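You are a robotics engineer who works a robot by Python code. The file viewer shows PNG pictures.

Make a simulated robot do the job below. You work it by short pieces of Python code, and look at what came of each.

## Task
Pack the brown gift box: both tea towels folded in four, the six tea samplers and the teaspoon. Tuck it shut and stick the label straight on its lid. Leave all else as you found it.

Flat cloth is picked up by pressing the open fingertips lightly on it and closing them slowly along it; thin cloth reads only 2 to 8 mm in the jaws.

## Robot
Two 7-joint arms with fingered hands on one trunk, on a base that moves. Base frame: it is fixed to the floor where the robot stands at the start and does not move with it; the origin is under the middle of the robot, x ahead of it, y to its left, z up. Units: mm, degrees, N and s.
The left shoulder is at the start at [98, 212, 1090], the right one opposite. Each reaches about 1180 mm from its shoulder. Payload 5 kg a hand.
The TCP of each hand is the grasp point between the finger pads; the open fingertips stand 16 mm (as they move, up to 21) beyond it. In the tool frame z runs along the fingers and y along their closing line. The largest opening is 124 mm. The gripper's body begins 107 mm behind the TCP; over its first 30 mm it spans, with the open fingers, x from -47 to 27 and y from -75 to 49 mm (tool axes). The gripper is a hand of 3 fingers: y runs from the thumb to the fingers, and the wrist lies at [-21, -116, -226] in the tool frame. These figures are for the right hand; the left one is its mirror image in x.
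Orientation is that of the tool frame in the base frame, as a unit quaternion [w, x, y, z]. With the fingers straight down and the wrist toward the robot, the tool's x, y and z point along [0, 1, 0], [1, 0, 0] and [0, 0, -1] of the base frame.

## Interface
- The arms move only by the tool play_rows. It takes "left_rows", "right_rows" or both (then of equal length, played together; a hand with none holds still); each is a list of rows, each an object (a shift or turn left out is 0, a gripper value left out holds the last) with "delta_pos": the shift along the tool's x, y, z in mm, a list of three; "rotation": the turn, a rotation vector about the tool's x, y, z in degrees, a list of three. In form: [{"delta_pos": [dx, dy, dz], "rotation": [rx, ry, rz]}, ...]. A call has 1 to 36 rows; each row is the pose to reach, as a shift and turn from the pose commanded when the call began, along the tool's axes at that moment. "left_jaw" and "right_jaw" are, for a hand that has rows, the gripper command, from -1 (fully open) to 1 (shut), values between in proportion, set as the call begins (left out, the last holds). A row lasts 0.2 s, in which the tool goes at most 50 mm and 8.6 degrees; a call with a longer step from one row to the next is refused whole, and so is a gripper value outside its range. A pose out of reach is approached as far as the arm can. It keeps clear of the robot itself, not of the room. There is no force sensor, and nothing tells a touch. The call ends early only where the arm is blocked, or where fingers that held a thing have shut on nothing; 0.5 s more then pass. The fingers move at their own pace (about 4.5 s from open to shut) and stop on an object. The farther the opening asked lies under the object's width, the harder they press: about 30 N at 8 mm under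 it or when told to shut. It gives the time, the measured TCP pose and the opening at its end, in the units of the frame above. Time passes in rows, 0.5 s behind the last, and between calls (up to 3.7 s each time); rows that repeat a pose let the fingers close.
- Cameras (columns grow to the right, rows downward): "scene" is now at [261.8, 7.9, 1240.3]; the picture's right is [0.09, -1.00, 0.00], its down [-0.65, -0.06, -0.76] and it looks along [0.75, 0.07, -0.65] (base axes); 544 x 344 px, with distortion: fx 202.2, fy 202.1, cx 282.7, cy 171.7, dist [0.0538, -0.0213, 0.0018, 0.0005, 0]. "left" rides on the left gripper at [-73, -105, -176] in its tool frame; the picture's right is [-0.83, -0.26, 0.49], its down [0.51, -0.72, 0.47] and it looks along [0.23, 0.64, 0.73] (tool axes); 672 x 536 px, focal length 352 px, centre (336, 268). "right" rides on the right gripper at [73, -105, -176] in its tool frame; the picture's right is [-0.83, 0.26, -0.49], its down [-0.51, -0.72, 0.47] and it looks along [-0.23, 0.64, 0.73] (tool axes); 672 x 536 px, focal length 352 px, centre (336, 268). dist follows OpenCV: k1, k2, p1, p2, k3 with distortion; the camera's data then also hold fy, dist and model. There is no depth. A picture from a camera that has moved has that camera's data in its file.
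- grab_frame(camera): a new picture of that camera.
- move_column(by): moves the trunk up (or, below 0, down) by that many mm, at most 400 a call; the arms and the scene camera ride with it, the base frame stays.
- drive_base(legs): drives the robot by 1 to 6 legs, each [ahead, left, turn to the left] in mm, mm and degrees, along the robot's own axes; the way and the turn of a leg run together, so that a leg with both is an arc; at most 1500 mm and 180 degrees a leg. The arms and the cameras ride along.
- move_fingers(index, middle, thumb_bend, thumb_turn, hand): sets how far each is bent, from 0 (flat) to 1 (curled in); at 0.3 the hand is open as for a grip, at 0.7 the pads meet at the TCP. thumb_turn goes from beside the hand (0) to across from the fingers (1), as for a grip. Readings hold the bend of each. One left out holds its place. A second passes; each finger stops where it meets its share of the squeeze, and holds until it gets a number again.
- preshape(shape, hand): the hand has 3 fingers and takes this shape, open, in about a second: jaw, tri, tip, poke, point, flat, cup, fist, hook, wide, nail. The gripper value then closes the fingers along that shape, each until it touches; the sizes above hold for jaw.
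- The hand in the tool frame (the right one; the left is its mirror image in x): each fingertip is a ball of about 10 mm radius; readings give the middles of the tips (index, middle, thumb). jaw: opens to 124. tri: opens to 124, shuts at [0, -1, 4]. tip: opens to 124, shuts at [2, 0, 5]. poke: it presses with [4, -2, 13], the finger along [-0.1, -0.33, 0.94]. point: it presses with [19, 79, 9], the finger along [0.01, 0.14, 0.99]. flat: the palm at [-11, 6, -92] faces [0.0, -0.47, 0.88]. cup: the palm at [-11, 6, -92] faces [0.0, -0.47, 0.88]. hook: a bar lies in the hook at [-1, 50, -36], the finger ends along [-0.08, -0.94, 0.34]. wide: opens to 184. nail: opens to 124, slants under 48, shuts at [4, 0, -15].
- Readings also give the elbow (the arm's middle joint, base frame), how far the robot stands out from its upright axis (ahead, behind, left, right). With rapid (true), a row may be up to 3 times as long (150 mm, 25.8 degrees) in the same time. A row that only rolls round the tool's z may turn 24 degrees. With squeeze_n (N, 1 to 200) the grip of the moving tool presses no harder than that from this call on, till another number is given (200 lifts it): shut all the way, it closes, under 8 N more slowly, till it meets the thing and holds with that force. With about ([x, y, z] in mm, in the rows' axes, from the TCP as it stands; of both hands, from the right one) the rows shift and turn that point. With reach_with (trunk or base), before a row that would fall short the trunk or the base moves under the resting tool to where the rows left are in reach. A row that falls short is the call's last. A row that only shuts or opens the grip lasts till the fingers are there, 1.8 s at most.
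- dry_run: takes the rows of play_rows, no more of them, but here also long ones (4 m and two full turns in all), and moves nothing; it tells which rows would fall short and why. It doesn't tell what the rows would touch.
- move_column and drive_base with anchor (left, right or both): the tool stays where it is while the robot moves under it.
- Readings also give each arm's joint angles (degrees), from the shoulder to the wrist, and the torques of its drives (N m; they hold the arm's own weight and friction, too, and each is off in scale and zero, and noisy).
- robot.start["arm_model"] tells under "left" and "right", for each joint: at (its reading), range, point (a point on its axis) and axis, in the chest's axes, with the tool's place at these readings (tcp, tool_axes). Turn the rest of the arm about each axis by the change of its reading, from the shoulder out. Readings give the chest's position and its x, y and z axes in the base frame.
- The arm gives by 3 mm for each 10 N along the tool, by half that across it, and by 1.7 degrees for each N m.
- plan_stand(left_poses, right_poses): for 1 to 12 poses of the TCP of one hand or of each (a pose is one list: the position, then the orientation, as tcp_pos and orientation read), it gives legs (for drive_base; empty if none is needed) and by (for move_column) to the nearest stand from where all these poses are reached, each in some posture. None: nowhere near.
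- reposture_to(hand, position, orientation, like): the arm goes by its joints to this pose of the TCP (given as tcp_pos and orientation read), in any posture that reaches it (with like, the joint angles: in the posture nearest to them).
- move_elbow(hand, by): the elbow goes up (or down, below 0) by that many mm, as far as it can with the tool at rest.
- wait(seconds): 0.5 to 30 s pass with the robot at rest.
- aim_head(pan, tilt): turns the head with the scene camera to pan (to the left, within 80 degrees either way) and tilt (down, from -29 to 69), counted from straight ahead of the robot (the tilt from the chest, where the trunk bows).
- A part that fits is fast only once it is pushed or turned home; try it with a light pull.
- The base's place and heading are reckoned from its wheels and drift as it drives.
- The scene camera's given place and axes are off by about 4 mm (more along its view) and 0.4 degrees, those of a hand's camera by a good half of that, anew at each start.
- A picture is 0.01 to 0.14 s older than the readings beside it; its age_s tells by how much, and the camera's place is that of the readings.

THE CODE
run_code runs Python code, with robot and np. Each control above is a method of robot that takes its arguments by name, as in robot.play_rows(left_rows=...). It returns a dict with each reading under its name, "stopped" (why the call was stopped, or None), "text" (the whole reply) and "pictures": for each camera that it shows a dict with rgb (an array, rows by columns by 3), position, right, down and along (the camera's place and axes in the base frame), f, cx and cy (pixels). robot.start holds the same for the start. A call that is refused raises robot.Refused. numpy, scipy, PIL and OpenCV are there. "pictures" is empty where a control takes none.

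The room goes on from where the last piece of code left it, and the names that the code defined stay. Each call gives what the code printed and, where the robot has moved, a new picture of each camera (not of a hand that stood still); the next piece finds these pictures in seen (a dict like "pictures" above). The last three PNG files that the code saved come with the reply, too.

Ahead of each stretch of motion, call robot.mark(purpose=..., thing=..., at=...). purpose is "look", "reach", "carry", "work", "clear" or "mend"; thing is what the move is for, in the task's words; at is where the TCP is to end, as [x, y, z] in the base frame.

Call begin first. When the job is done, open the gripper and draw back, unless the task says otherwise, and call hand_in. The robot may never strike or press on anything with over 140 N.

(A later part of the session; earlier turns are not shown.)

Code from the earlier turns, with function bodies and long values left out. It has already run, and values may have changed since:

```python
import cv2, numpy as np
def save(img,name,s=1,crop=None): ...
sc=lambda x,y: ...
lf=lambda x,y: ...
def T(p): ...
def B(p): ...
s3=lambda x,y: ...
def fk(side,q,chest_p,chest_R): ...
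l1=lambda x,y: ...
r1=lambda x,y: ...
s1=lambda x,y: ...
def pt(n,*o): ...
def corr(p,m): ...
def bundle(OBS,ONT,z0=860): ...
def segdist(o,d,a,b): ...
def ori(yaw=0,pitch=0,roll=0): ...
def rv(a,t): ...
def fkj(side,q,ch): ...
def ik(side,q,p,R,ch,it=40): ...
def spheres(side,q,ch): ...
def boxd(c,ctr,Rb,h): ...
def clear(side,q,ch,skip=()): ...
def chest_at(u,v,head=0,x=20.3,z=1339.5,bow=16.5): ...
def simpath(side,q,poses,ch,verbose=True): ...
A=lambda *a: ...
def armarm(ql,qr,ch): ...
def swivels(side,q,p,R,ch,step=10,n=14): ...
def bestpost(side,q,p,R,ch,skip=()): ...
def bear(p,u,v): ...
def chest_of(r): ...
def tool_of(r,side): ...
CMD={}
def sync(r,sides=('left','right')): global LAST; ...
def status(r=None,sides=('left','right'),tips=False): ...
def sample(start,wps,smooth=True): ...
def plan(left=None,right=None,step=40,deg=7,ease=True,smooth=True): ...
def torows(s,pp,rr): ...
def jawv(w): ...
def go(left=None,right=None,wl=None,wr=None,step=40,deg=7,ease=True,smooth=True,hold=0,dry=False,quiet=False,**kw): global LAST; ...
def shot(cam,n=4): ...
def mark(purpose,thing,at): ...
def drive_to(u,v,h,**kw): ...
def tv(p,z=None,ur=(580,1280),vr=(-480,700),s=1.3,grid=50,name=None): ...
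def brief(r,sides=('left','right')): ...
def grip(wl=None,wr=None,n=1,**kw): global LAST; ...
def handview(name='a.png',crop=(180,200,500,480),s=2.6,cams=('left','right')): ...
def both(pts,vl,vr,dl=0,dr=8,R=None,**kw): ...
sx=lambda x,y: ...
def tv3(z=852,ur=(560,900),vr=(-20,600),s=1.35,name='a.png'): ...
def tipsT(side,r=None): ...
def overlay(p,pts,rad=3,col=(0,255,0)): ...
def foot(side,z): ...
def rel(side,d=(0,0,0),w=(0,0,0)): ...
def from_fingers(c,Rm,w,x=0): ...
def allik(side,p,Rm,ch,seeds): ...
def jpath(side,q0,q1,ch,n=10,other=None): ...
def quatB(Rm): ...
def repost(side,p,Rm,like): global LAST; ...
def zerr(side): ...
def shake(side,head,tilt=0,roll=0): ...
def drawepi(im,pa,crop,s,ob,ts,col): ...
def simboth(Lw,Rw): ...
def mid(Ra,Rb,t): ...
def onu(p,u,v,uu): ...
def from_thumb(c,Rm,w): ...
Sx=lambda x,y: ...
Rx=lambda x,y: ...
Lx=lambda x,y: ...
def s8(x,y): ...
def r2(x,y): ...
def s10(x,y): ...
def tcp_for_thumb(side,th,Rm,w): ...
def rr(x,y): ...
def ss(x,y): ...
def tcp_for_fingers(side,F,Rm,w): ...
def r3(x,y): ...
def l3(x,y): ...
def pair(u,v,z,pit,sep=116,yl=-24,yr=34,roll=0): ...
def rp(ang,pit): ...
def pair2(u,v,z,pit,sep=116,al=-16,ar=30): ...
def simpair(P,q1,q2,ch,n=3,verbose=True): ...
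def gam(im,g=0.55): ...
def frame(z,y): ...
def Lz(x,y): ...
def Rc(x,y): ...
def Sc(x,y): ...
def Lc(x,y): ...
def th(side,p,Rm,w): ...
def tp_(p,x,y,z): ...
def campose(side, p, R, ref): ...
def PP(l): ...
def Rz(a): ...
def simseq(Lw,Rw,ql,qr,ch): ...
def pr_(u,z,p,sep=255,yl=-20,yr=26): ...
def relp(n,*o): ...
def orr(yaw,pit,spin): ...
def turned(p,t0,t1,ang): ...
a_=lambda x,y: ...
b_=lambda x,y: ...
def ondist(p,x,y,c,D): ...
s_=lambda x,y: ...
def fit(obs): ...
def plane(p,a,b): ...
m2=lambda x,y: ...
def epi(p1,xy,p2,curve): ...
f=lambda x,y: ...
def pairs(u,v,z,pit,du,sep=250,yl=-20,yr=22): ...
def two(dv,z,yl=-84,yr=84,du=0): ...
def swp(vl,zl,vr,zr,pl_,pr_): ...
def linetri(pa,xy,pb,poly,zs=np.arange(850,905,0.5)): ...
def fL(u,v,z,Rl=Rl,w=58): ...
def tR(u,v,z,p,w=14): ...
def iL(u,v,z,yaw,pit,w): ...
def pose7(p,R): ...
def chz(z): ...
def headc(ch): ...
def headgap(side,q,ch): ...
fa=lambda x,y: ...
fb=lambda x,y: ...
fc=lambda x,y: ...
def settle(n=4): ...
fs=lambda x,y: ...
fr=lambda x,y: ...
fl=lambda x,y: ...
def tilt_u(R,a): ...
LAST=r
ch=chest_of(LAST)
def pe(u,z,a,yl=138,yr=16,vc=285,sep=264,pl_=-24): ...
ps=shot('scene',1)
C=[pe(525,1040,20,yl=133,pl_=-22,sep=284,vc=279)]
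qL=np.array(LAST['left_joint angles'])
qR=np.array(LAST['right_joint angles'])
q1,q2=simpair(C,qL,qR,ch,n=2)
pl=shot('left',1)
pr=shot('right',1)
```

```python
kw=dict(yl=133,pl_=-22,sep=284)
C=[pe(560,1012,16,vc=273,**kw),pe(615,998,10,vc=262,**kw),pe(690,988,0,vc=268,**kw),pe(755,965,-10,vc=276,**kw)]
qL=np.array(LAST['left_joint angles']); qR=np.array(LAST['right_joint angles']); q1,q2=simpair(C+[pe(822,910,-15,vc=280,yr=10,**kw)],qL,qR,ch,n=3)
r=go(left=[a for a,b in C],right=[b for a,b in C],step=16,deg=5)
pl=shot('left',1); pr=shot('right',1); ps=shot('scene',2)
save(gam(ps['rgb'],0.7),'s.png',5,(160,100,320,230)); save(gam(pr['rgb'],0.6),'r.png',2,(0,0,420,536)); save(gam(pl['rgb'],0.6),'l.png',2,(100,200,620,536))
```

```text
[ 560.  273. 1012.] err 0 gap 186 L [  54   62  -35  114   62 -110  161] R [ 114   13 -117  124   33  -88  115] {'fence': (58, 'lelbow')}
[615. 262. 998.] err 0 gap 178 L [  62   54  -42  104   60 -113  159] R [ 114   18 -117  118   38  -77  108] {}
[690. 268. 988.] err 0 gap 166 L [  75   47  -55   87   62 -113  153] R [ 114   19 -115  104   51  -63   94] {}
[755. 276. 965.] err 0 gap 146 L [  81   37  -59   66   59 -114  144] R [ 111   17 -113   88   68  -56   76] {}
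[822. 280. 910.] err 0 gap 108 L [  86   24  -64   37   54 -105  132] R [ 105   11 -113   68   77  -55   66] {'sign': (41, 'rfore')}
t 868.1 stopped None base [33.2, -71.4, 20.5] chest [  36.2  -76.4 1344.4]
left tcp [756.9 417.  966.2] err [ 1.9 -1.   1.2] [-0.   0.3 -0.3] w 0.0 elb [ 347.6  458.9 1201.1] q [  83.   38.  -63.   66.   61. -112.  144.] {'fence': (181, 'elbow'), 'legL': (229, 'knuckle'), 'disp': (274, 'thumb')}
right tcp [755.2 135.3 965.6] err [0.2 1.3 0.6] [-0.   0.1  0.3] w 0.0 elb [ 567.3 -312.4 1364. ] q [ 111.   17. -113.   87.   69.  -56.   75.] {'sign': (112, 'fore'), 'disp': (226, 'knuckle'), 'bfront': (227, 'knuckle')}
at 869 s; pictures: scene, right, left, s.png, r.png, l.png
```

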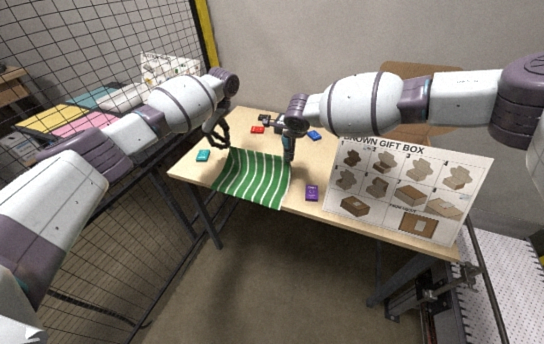

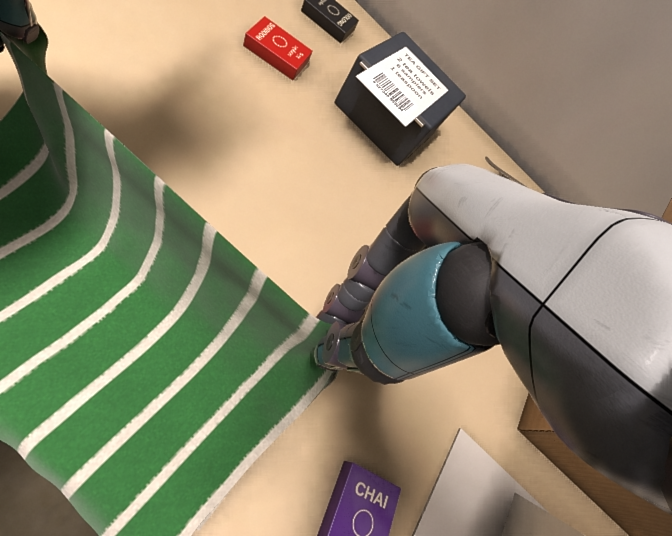

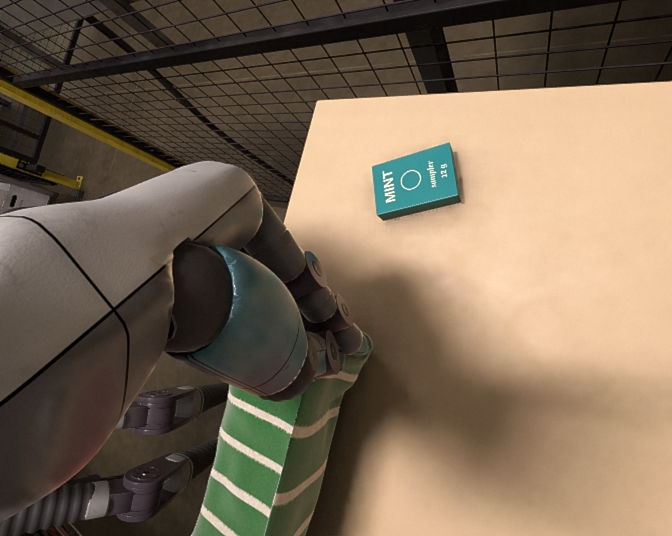

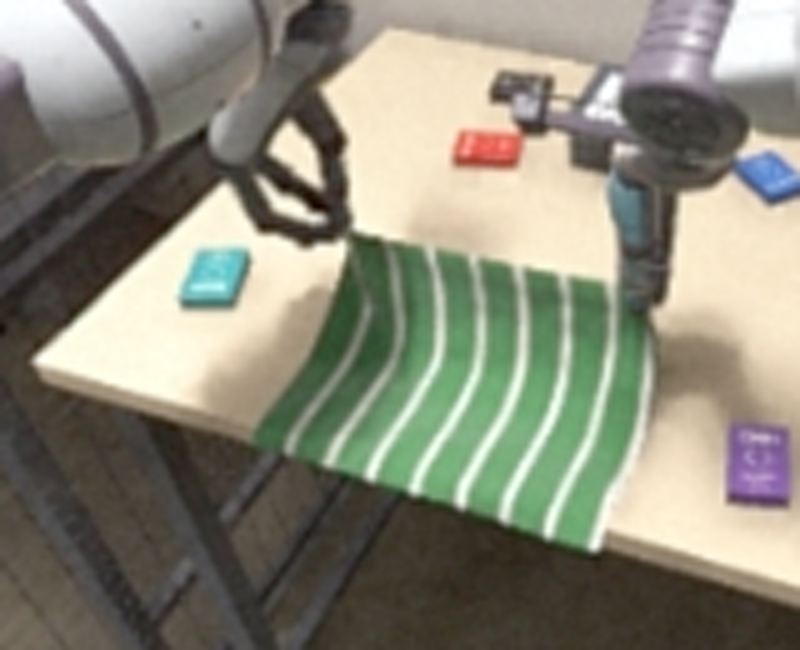

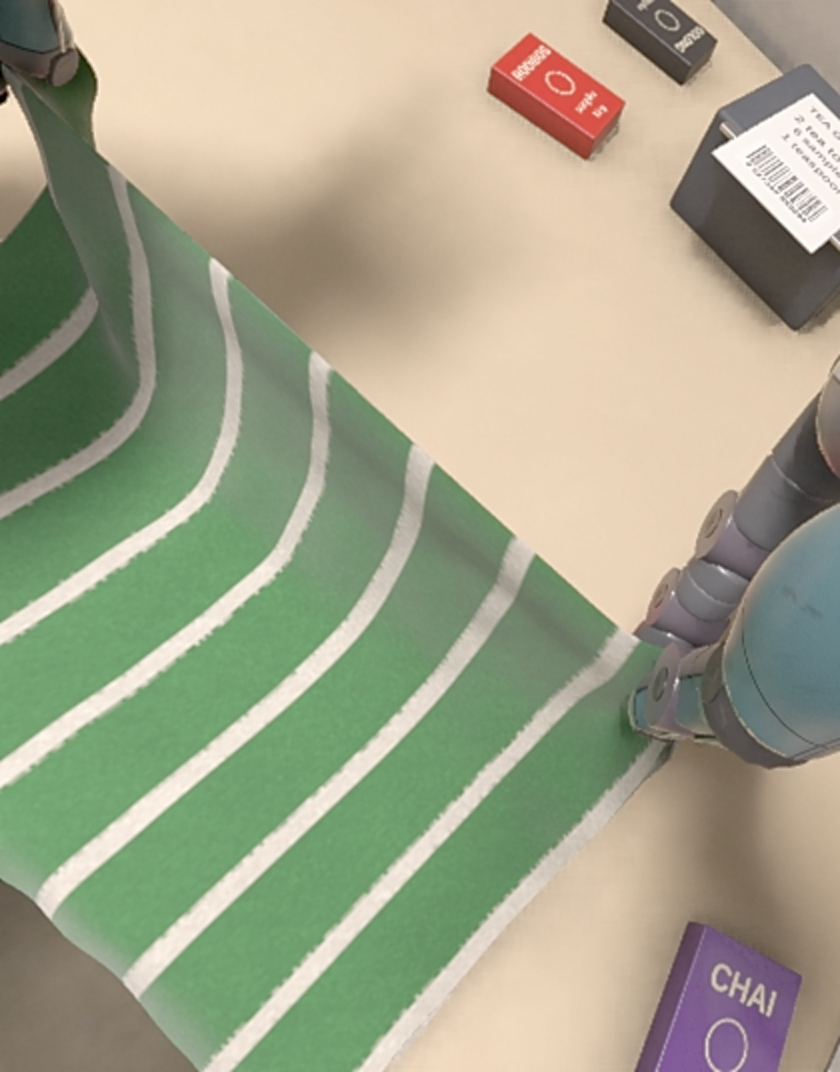

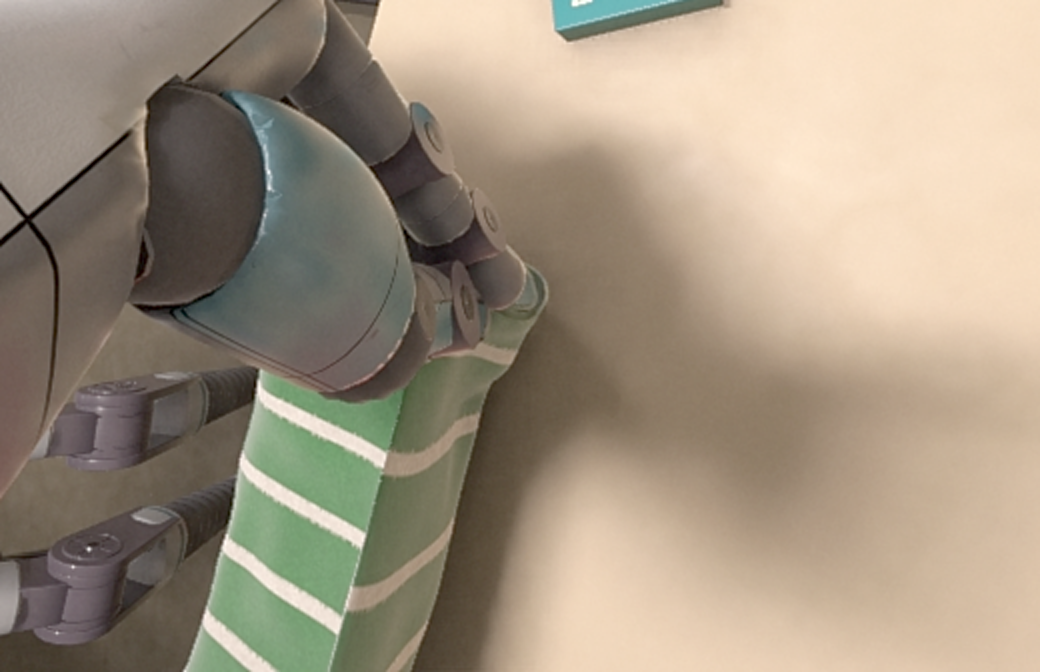

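```python
C=[pe(805,935,-16,vc=285,yr=12,**kw),pe(838,892,-22,vc=291,yr=8,yl=133,pl_=-16,sep=284)]
qL=np.array(LAST['left_joint angles']); qR=np.array(LAST['right_joint angles']); q1,q2=simpair(C,qL,qR,ch,n=3); print(clear('right',q2,ch),clear('left',q1,ch),q1)
go(left=[a for a,b in C],right=[b for a,b in C],dry=True);
```

```text
[805. 285. 935.] err 0 gap 119 L [  87   28  -66   44   58 -109  135] R [ 106   12 -112   72   79  -56   65] {'sign': (63, 'rfore')}
[838. 291. 892.] err 27 gap 66 L [  89   18  -70   26   52 -105  128] R [ 101    6 -110   54   87  -59   55] {'sign': (21, 'rfore')}
{'sign': (21, 'fore'), 'table': (79, 'knuckle'), 'disp': (105, 'knuckle')} {'table': (95, 'knuckle'), 'disp': (185, 'thumb'), 'legL': (210, 'knuckle')} [  88.8   18.   -70.1   26.3   52.2 -105.   127.5]
4 rows: left hand would fall short: row 3, 4 (row 3: the arm is stretched; short by 3.0 mm and 0.0 degrees; the last pose is in reach with the trunk moved by -50.0 mm; with reach_with the robot looks for a place from which the rows are in reach)
left fingertips at the last pose, as now bent (base frame): [[742.0, 597.0, 887.0], [721.0, 583.0, 889.0], [738.0, 583.0, 892.0]]
right fingertips at the last pose, as now bent (base frame): [[793.0, 325.0, 883.0], [796.0, 301.0, 887.0], [782.0, 313.0, 891.0]]
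at 871 s; pictures: scene
```

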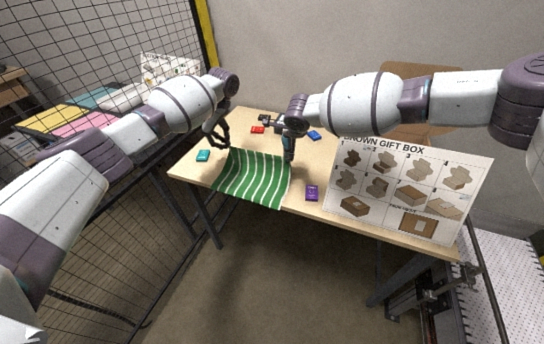

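```python
def pf(u,z,al,ar,yl,yr,vc,sep=282,pl_=-14): return (A(u,vc+sep/2,z),tilt_u(ori(yl,pl_),al)),(A(u,vc-sep/2,z),tilt_u(ori(yr,0),ar))
C=[pf(803,935,-4,-14,128,12,285),pf(834,893,0,-16,124,6,291)]
q1,q2=simpair(C,qL,qR,ch,n=3); print(clear('right',q2,ch),clear('left',q1,ch),q1)
d=go(left=[a for a,b in C],right=[b for a,b in C],dry=True)
if 'every row' in d['text']:
    r=go(left=[a for a,b in C],right=[b for a,b in C],step=14,deg=5)
    pl=shot('left',1); pr=shot('right',1); ps=shot('scene',3)
    tv(ps,853,(560,900),(80,500),2.4,20,'t.png');
```

```text
[803. 285. 935.] err 0 gap 101 L [  87   29  -69   50   55 -108  134] R [ 107   12 -112   74   76  -56   68] {'sign': (67, 'rfore')}
[834. 291. 893.] err 0 gap 92 L [ 86  26 -70  43  52 -99 129] R [ 103    7 -112   62   78  -57   66] {'sign': (33, 'rfore')}
{'sign': (33, 'fore'), 'table': (86, 'knuckle'), 'disp': (117, 'knuckle')} {'table': (87, 'knuckle'), 'disp': (188, 'thumb'), 'legL': (205, 'knuckle')} [ 85.9  26.1 -70.2  43.   52.3 -98.8 129.1]
4 rows: every row is in reach
t 873.7 stopped None base [33.2, -71.4, 20.5] chest [  36.8  -76.7 1343.6]
left tcp [836.1 431.  893.5] err [ 2.1 -1.   0.5] [-0.1  0.1 -0.2] w 0.0 elb [ 411.4  376.5 1196.1] q [ 86.  26. -69.  42.  51. -99. 128.] {'disp': (186, 'thumb'), 'legL': (208, 'knuckle'), 'fence': (227, 'knuckle')}
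right tcp [834.1 151.3 893.2] err [0.1 1.3 0.2] [0.3 0.3 0.3] w 0.0 elb [ 564.5 -234.3 1294. ] q [ 102.    8. -111.   61.   78.  -57.   66.] {'sign': (31, 'fore'), 'disp': (117, 'knuckle'), 'bfront': (205, 'palm')}
at 874 s; pictures: scene, right, left, t.png
```

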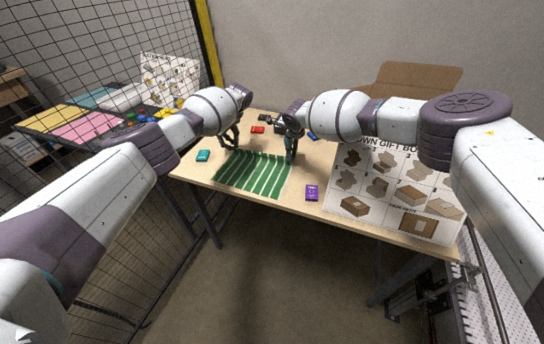

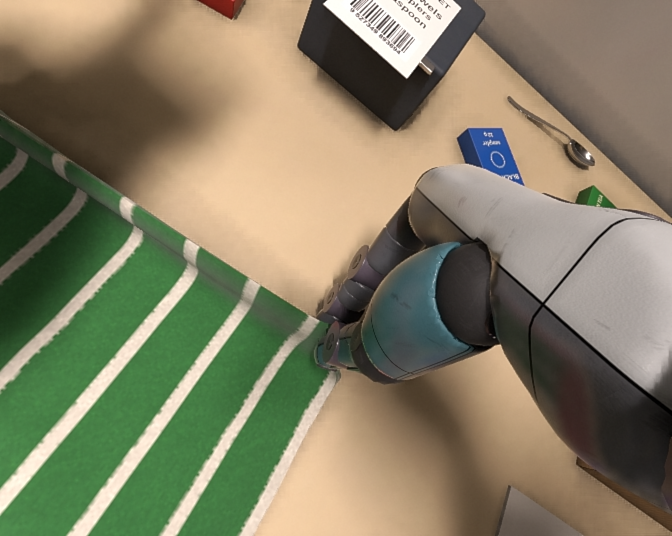

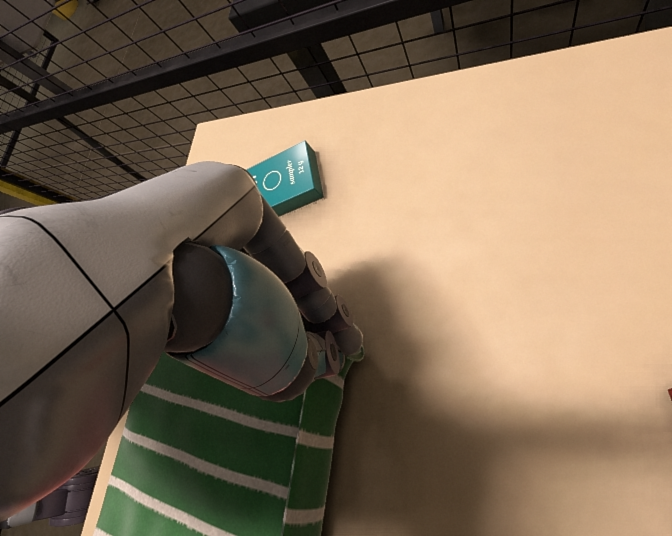

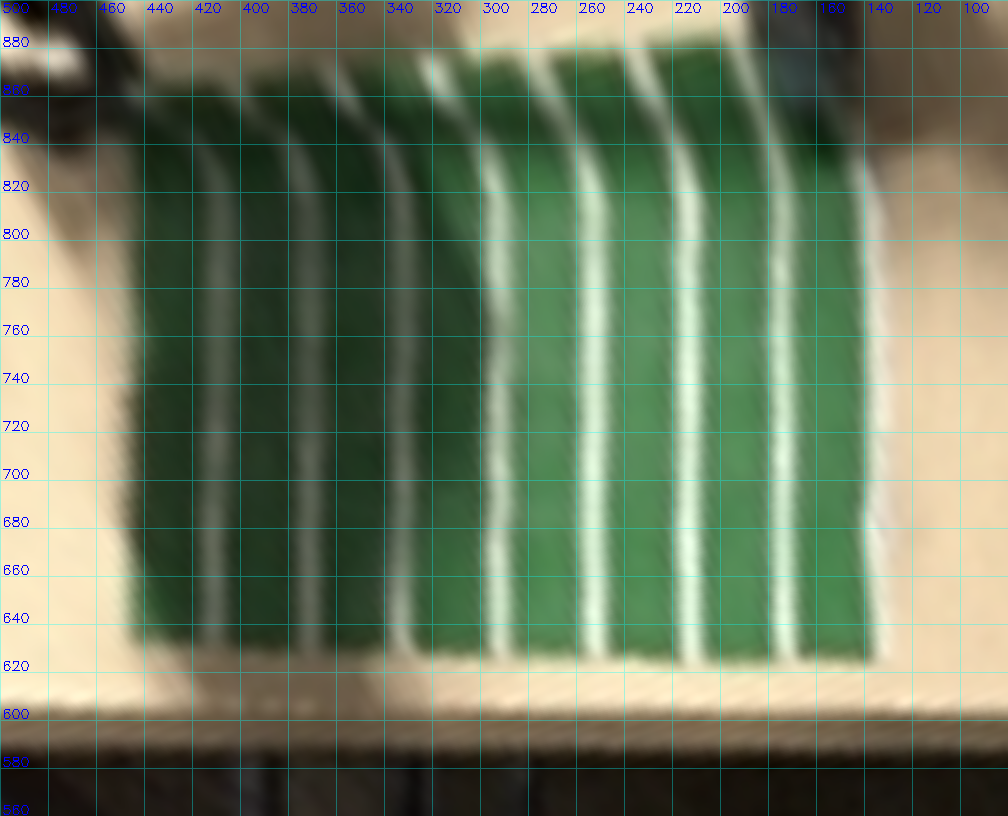

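```python
L0,RL0=CMD['left']; R0,RR0=CMD['right']
Rel=[((L0+A(4,3,3),RL0),(R0+A(5,0,5),RR0)),((L0+A(8,6,42),RL0),(R0+A(8,2,44),RR0))]
Tr=[((A(835,425,975),ori(75,-6)),(A(800,160,975),ori(22,-6))),((A(830,385,995),ori(20,0)),(A(745,185,985),ori(45,0))),((A(828,335,990),ori(-35,0)),(A(695,235,975),ori(68,0))),((A(826,295,950),ori(-84,0)),(A(668,280,945),ori(84,0)))]
qL=np.array(LAST['left_joint angles']); qR=np.array(LAST['right_joint angles']); q1,q2=simpair(Rel+Tr,qL,qR,ch,n=4); print(armarm(q1,q2,ch))
```

```text
[838. 292. 897.] err 0 gap 92 L [ 86  25 -69  41  51 -99 128] R [ 102    7 -111   61   78  -58   65] {'sign': (32, 'rfore')}
[842. 295. 936.] err 0 gap 92 L [  88   26  -69   43   52 -102  128] R [ 105    8 -110   62   80  -60   65] {'sign': (39, 'rfore')}
[818. 292. 975.] err 0 gap 88 L [ 90  37 -77  67  46 -91  95] R [ 110   13 -113   80   68  -53   66] {'sign': (69, 'rfore')}
[788. 285. 990.] err 0 gap 67 L [ 89  48 -79  83  51 -62  52] R [ 111   17 -113   89   65  -42   53] {}
[762. 285. 982.] err 0 gap 64 L [ 89  46 -76  72  92 -53 -24] R [ 110   13 -112   86   81  -33   22] {}
[747. 288. 948.] err 0 gap 73 L [ 88  31 -72  46 110 -80 -84] R [ 104    9 -108   79   96  -35   -7] {}
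(86, 'palm', 'palm')
at 874 s; pictures: none, as the robot has not moved
```

```python
mark('clear','green tea towel',Rel[-1][1][0])
r=go(left=[a for a,b in Rel[:1]],right=[b for a,b in Rel[:1]],wl=40,wr=40,step=1.5,ease=False,quiet=True)
mark('reach','green tea towel',Tr[-1][1][0])
W2=Rel[1:]+Tr
r=go(left=[a for a,b in W2],right=[b for a,b in W2],step=25,deg=8)
pl=shot('left',3); pr=shot('right',3); ps=shot('scene',3)
tv(pl,855,(590,900),(100,480),2.4,20,'l.png'); tv(pr,855,(590,900),(100,480),2.4,20,'r.png'); tv(ps,855,(590,900),(100,480),2.4,20,'t.png');
```

```text
t 881.8 stopped None base [33.1, -71.4, 20.5] chest [  36.   -76.4 1343.7]
left tcp [827.5 293.6 950.7] err [ 1.5 -1.4  0.7] [-0.1  0.1 -0.4] w 39.7 elb [ 397.6  408.8 1218. ] q [ 88.  30. -72.  45. 110. -81. -85.] {'disp': (182, 'knuckle'), 'fence': (226, 'fore'), 'sign': (295, 'knuckle')}
right tcp [667.3 280.5 946.2] err [-0.7  0.5  1.2] [0.  0.1 0.2] w 41.0 elb [ 566.7 -243.9 1308. ] q [ 104.    9. -108.   79.   96.  -35.   -8.] {'sign': (108, 'fore'), 'bfront': (279, 'fore'), 'bleft': (279, 'fore')}
at 882 s; pictures: scene, right, left, l.png, r.png, t.png
```

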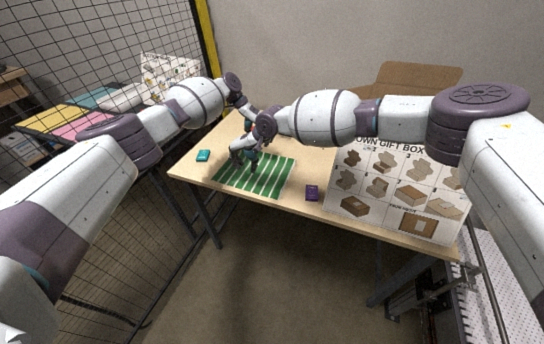

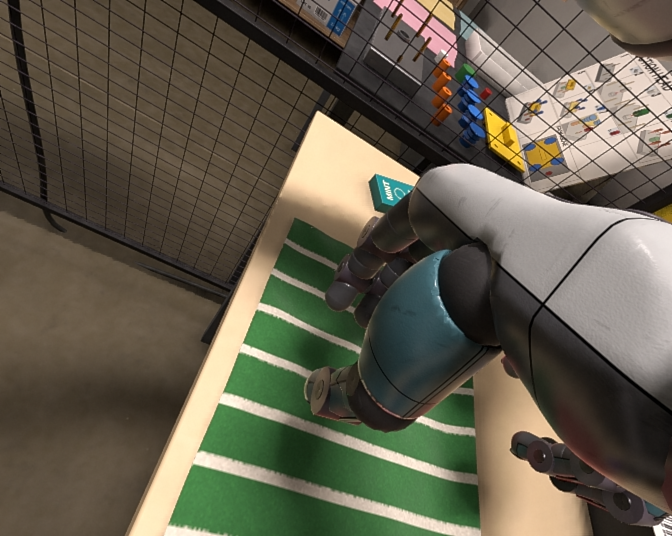

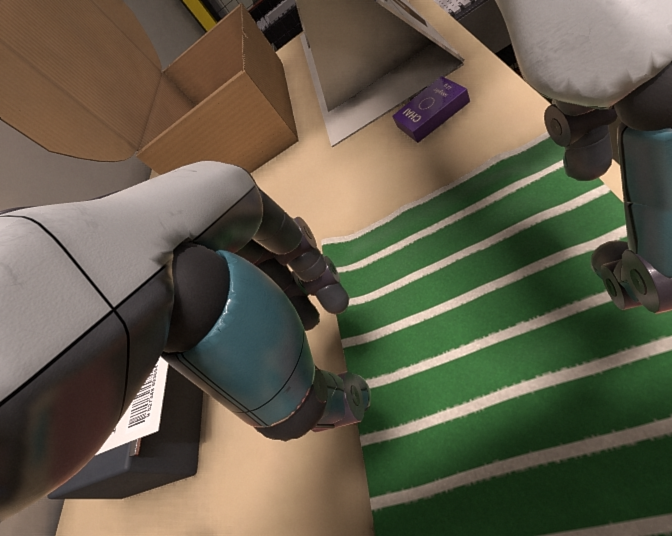

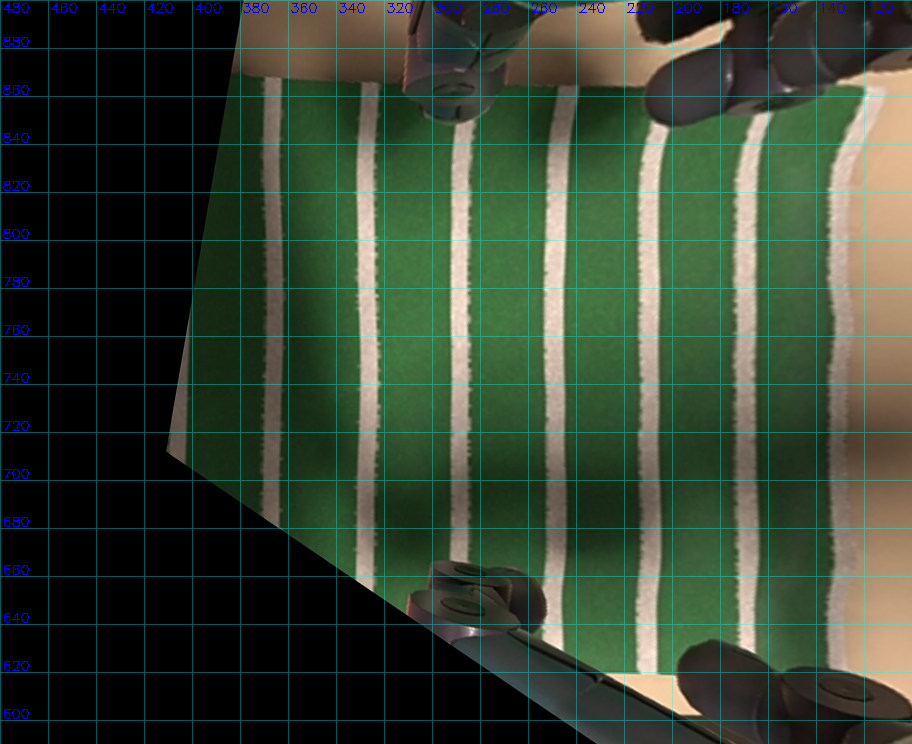

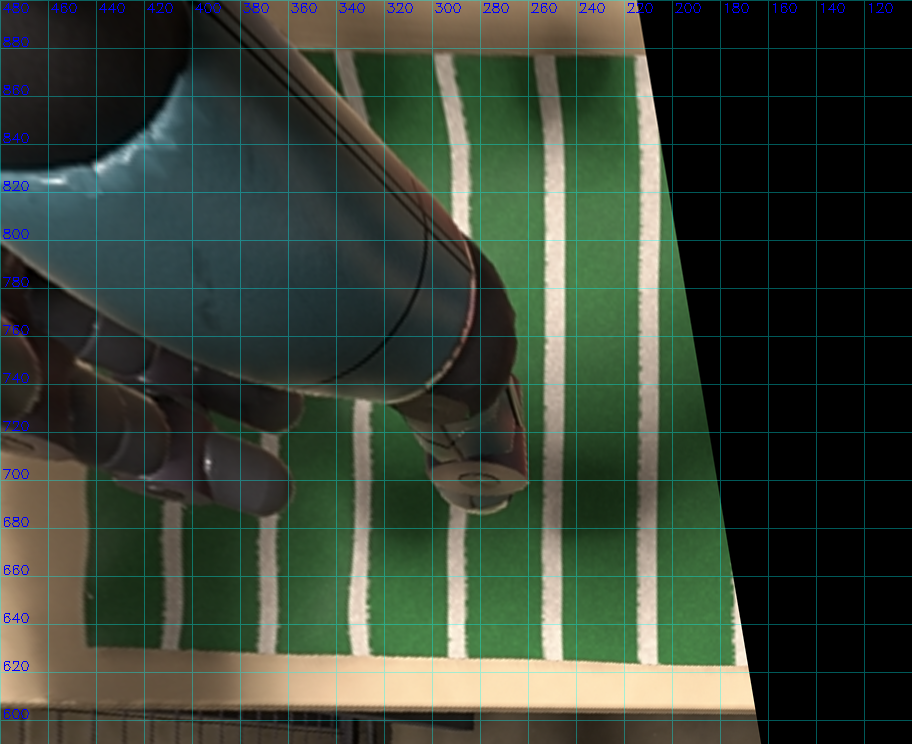

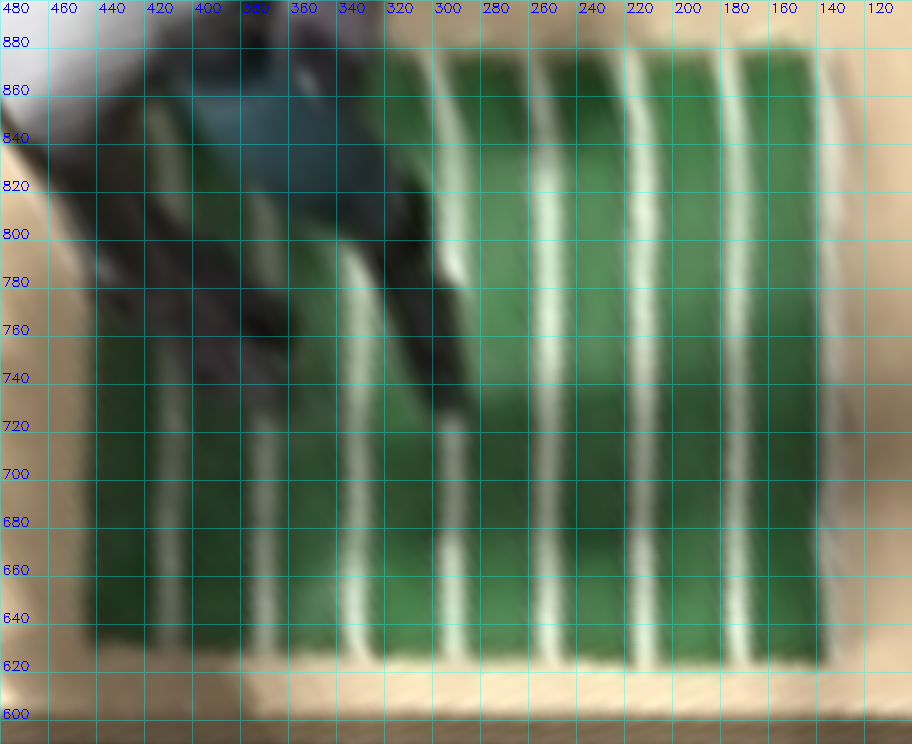

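```python
uL,uR,vm=835,684,285.5
def two(v,z,yl=-87,yr=87,du=0,pl_=0,pr_=0): return (A(uL+du-1.5,v+1.2,z),ori(yl,pl_)),(A(uR+du,v-0.5,z),ori(yr,pr_))
App=[two(vm,890),two(vm,864.5)]
qL=np.array(LAST['left_joint angles']); qR=np.array(LAST['right_joint angles']); q1,q2=simpair(App+[two(vm,950),two(250,1020),two(380,885)],qL,qR,ch,n=3); print(armarm(q1,q2,ch))
mark('reach','green tea towel',App[-1][1][0])
r=go(left=[a for a,b in App],right=[b for a,b in App],step=14,deg=6)
print(tipsT('left'),tipsT('right'))
```

```text
[759. 286. 890.] err 0 gap 75 L [ 86  25 -72  36 109 -81 -93] R [  98    7 -106   71   99  -35  -19] {}
[759. 286. 864.] err 0 gap 75 L [ 85  23 -72  32 109 -80 -95] R [  96    6 -107   69   99  -34  -21] {'table': (67, 'rknuckle'), 'sign': (65, 'rfore')}
[759. 286. 950.] err 0 gap 74 L [ 89  28 -72  42 110 -83 -88] R [ 102    8 -105   75  100  -38  -16] {}
[ 759.  250. 1020.] err 0 gap 75 L [ 92  29 -72  50 110 -83 -79] R [ 107   13 -103   82  102  -41  -15] {}
[759. 380. 885.] err 8 gap 54 L [  88   22  -71   17  109  -87 -106] R [  95   -6 -104   55  103  -38  -24] {}
(54, 'fore', 'palm')
t 883.9 stopped None base [33.2, -71.4, 20.5] chest [  34.8  -77.1 1344.6]
left tcp [835.2 285.2 867.8] err [ 1.7 -1.5  3.3] [ 0.1  0.1 -0.1] w 40.0 elb [ 422.3  350.9 1189.1] q [ 85.  22. -71.  30. 108. -81. -96.] {'disp': (149, 'palm'), 'fence': (257, 'fore'), 'legL': (286, 'fore')}
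right tcp [683.3 285.4 867.1] err [-0.7  0.4  2.6] [ 0.1 -0.  -0. ] w 41.0 elb [ 555.  -222.  1241.9] q [  95.    6. -106.   69.   99.  -35.  -21.] {'sign': (66, 'fore'), 'bfront': (228, 'fore'), 'bleft': (228, 'fore')}
[[829.1 255.  863.3]
 [852.3 257.  864.3]
 [833.3 316.1 863.5]] [[676.4 316.4 861.8]
 [700.9 313.7 862.1]
 [681.6 254.1 862.8]]
at 884 s; pictures: scene, right, left
```

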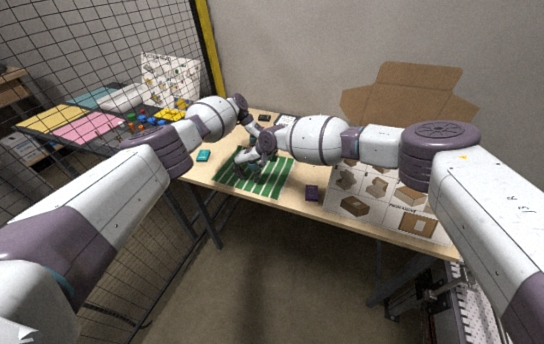

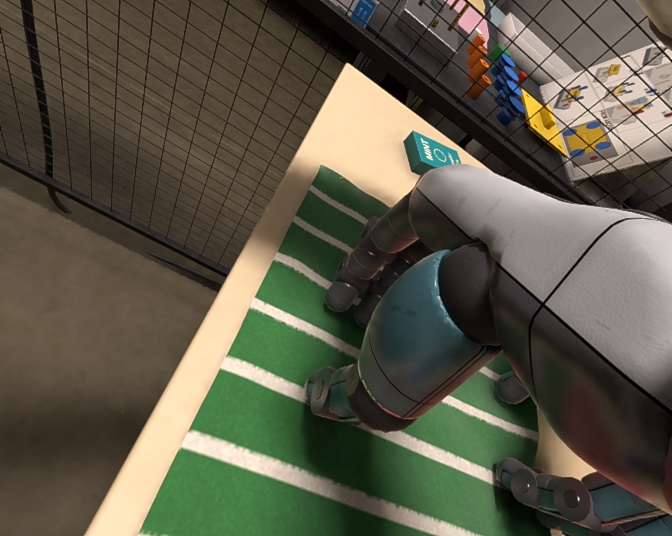

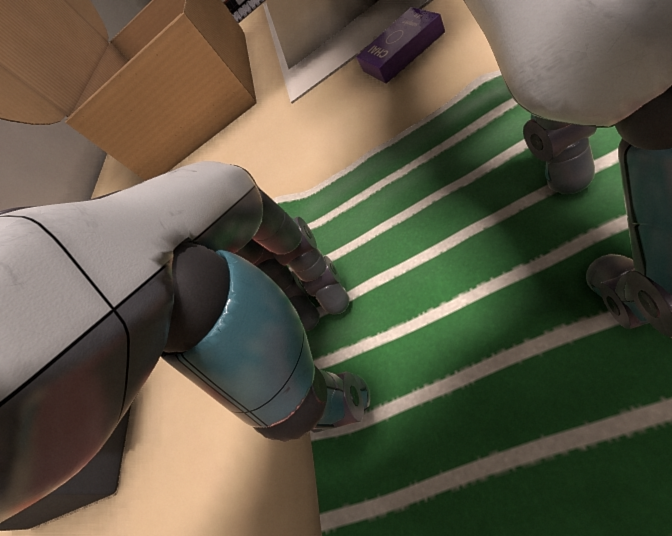

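```python
mark('work','green tea towel',A(uR,vm,1020))
a,b=two(vm,865.3)
r=go(left=[a],right=[b],wl=0,wr=0,hold=7); print(r['left_fingertips'],r['right_fingertips'])
W2=[two(vm,930),two(vm,1025)]
r=go(left=[a for a,b in W2],right=[b for a,b in W2],step=14,hold=3)
pl=shot('left',1); pr=shot('right',1); ps=shot('scene',2)
save(gam(ps['rgb'],0.6),'s.png',8,(205,110,305,210)); save(gam(pr['rgb'],0.55),'r.png',2.5,(200,250,600,536)); save(gam(pl['rgb'],0.55),'l.png',2,(250,150,672,536))
```

```text
t 887.7 stopped None base [33.2, -71.4, 20.5] chest [  35.6  -76.8 1344. ]
left tcp [835.4 285.2 868.9] err [ 1.9 -1.5  3.6] [ 0.   0.  -0.2] w 0.0 elb [ 421.6  352.9 1188.1] q [ 85.  22. -71.  31. 108. -81. -96.] {'disp': (149, 'palm'), 'fence': (256, 'fore'), 'legL': (286, 'fore')}
right tcp [683.7 285.1 867.6] err [-0.3  0.1  2.3] [-0.  -0.1  0.1] w 0.0 elb [ 555.9 -222.4 1243. ] q [  95.    6. -106.   69.   99.  -35.  -21.] {'sign': (66, 'fore'), 'bfront': (228, 'fore'), 'bleft': (228, 'fore')}
[[-9.0, 5.5, 6.9], [15.0, 3.4, 4.2], [-0.6, -12.0, 5.1]] [[7.4, 3.2, 4.8], [-17.7, 3.6, 5.2], [-0.1, -11.8, 4.9]]
t 891.2 stopped None base [33.2, -71.4, 20.5] chest [  36.1  -76.4 1343.9]
left tcp [ 834.7  285.5 1025.1] err [ 1.2 -1.2  0.1] [ 0.1  0.3 -0.1] w 0.0 elb [ 408.1  406.7 1255. ] q [ 93.  29. -72.  46. 110. -86. -83.] {'disp': (223, 'knuckle'), 'fence': (233, 'fore'), 'sign': (281, 'knuckle')}
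right tcp [ 685.6  284.5 1027.2] err [ 1.6 -0.5  2.2] [ 0.1 -0.2  0.2] w 0.0 elb [ 567.3 -246.  1339.2] q [ 107.    9. -102.   77.  103.  -42.  -15.] {'sign': (141, 'fore'), 'bfront': (318, 'fore'), 'bleft': (318, 'fore')}
at 892 s; pictures: scene, right, left, s.png, r.png, l.png
```

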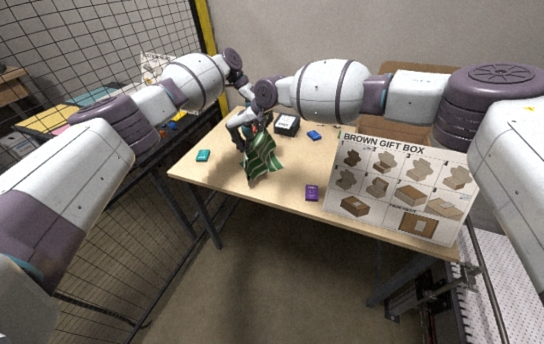

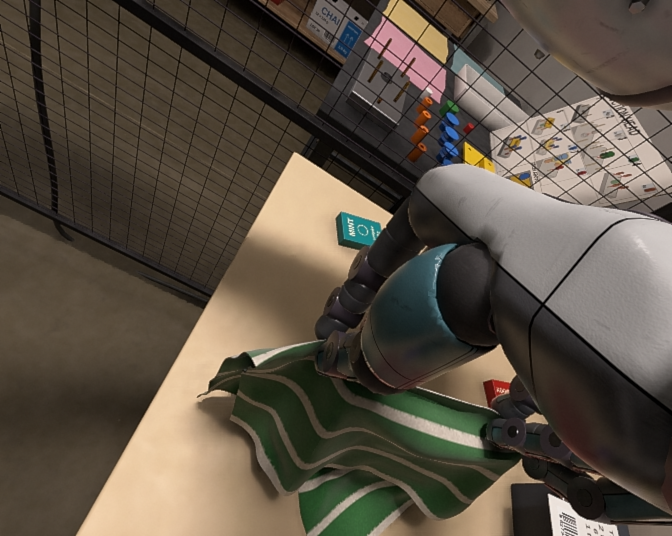

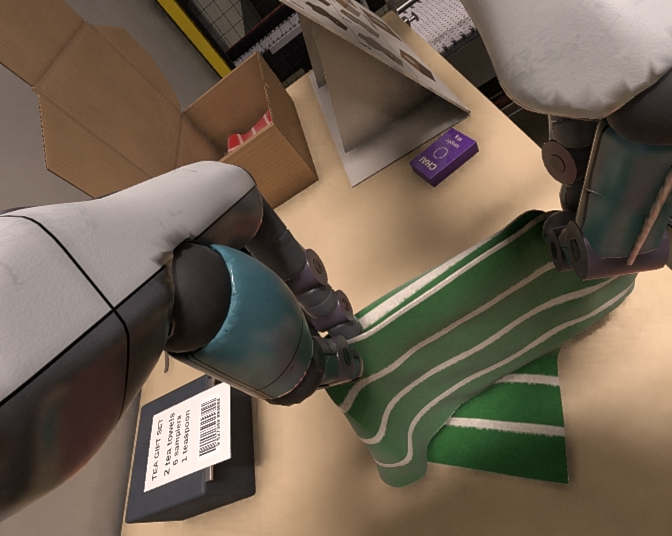

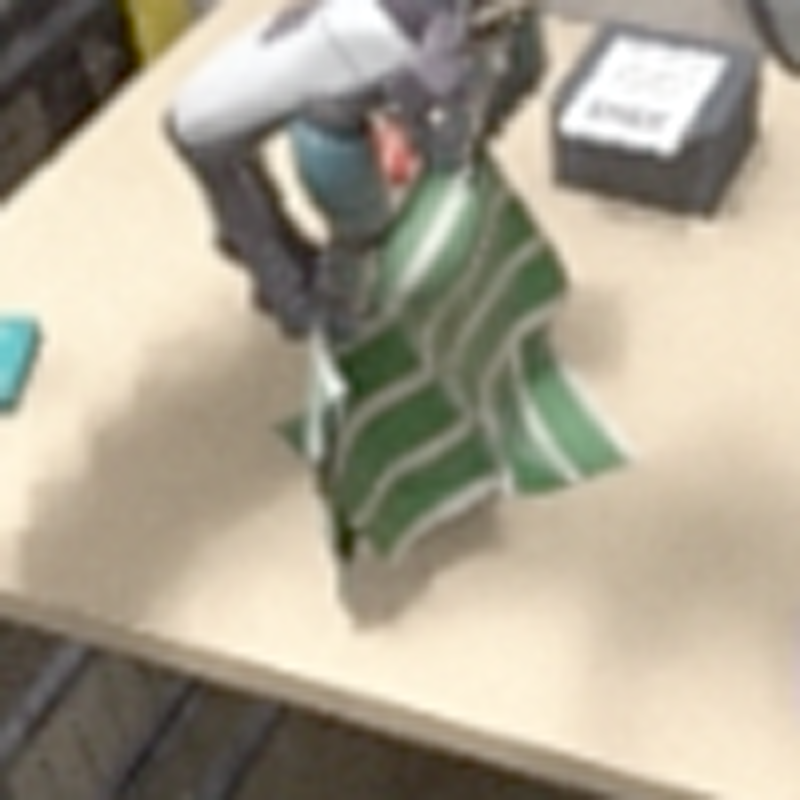

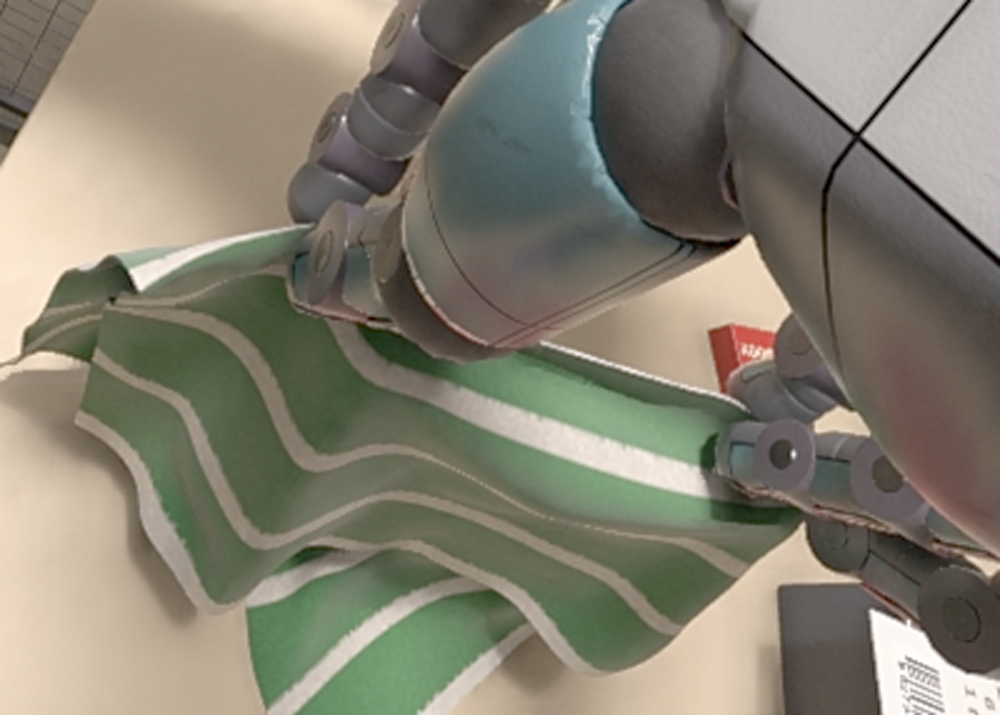

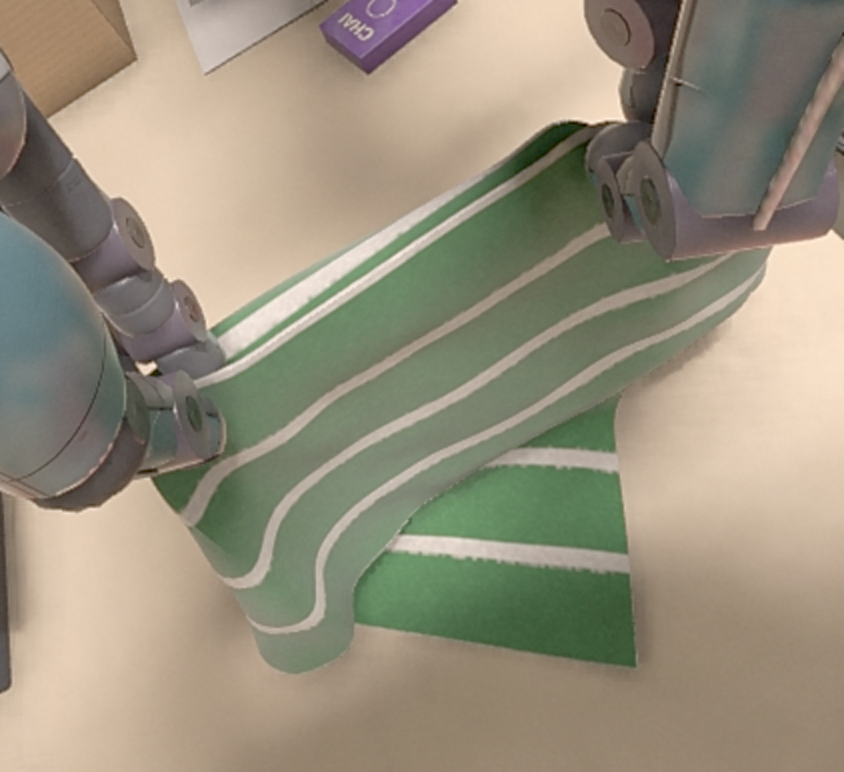

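```python
cl=tp_(pl,568,482,852); print(cl,np.linalg.norm(cl-A(835,286,1020)))
for n,xy in dict(s1=(564,430),s2=(558,380),edge=(430,463)).items(): print(n,tp_(pl,*xy,852))
fs=lambda x,y:(205+(x+.5)/8-.5,110+(y+.5)/8-.5)
cr=tp_(ps,*fs(632,462),852); print(cr,np.linalg.norm(cr-A(835,286,1020)))
fr=lambda x,y:(200+(x+.5)/2.5-.5,250+(y+.5)/2.5-.5)
pt('near white corner',(pr,*fr(78,420)),(ps,*fs(390,557)))
pt('far white',(pr,*fr(600,672)),(ps,*fs(566,295)))
pt('mid white',(pr,*fr(210,612)),(ps,*fs(500,488)))
```

```text
[754. 375. 852.] 206.65430070530834
s1 [738. 344. 852.]
s2 [721. 309. 852.]
edge [848. 335. 852.]
[809. 171. 852.] 205.24375751773792
near white corner [668.  254.  885.6] [0.9, 0.9]
far white [874.8 233.3 910.6] [1.8, 1.8]
mid white [728.5 215.1 892.9] [2.7, 2.7]
at 892 s; pictures: none, as the robot has not moved
```

```python
qp=campose('right',A(691,148.2,1160.5),tilt_u(ori(20,0),18),pr)
for uu in (690,700,715): print(uu,onu(qp,213,488,uu),onu(qp,243,465,uu))
qp=campose('right',A(525.2,137.6,1041.1),tilt_u(ori(16,0),20),pr)
for uu in (525,535,550): print(uu,onu(qp,211,494,uu),onu(qp,236,466,uu))
```

```text
690 [690.  114.4 939.4] [690.  116.8 998. ]
700 [700.  110.5 919.3] [700.  113.1 981.3]
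715 [715.  104.8 889.1] [715.  107.5 956.1]
525 [525.  107.2 819.3] [525.  113.9 875.3]
535 [535.  103.1 799.7] [535.  110.2 858.9]
550 [550.   97.  770.4] [550.  104.6 834.3]
at 892 s; pictures: none, as the robot has not moved
```

```python
print(np.round(shake('left',-20,15),2))
Rs=shake('left',-20,18)
Lw=[(A(836,292,1062),ori(-87,0)),(A(760,385,1065),ori(-55,12)),(A(650,400,1025),ori(-10,35)),(A(565,345,945),mid(ori(-10,35),Rs,0.7))]
qL=np.array(LAST['left_joint angles']); qR=np.array(LAST['right_joint angles']); ch=chest_of(LAST)
q1,q2=simpair([(a,CMD['right']) for a in Lw+[(A(640,295,905),Rs)]],qL,qR,ch,n=4); print(armarm(q1,q2,ch),np.round(fkj('left',q1,ch)[2][3]))
```

```text
[[-0.2  0.3  0.9]
 [ 0.1  0.9 -0.3]
 [-1.   0.  -0.3]]
[ 760.  288. 1044.] err 0 gap 75 L [ 95  30 -71  46 111 -88 -82] R [ 107    9 -102   77  102  -42  -15] {}
[ 722.  335. 1045.] err 0 gap 51 L [ 84  55 -64  75 115 -62 -56] R [ 107    9 -102   77  102  -42  -15] {}
[ 667.  342. 1025.] err 0 gap 29 L [ 39  77 -40 114  15 -16  60] R [ 107    9 -102   77  102  -42  -15] {'fence': (32, 'lelbow')}
[624. 315. 985.] err 0 gap 76 L [ -4  37   1 124 -10 -27 100] R [ 107    9 -102   77  102  -42  -15] {'fence': (56, 'lelbow')}
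[662. 290. 965.] err 0 gap 157 L [  6  13  -1 116 -15 -33 107] R [ 107    9 -102   77  102  -42  -15] {'table': (52, 'lknuckle')}
(158, 'knuckle', 'knuckle') [-42. 232. 873.]
at 892 s; pictures: none, as the robot has not moved
```

```python
fs=robot.grab_frame(camera='scene')
print(fs.keys() if isinstance(fs,dict) else type(fs))
status(LAST)
```

```text
dict_keys(['stopped', 'text', 'taken', 'pictures'])
t 891.2 stopped None base [33.2, -71.4, 20.5] chest [  36.1  -76.4 1343.9]
left tcp [ 834.7  285.5 1025.1] err [ 1.2 -1.2  0.1] [ 0.1  0.3 -0.1] w 0.0 elb [ 408.1  406.7 1255. ] q [ 93.  29. -72.  46. 110. -86. -83.] {'disp': (223, 'knuckle'), 'fence': (233, 'fore'), 'sign': (281, 'knuckle')}
right tcp [ 685.6  284.5 1027.2] err [ 1.6 -0.5  2.2] [ 0.1 -0.2  0.2] w 0.0 elb [ 567.3 -246.  1339.2] q [ 107.    9. -102.   77.  103.  -42.  -15.] {'sign': (141, 'fore'), 'bfront': (318, 'fore'), 'bleft': (318, 'fore')}
at 893 s; pictures: none, as the robot has not moved
```

```python
fs=shot('scene');fl=shot('left');fr=shot('right')
save(fs['rgb'],'s.png',2.5);save(fl['rgb'],'l.png',1.5);save(fr['rgb'],'r.png',1.5)
```

```text
at 893 s; pictures: s.png, l.png, r.png
```

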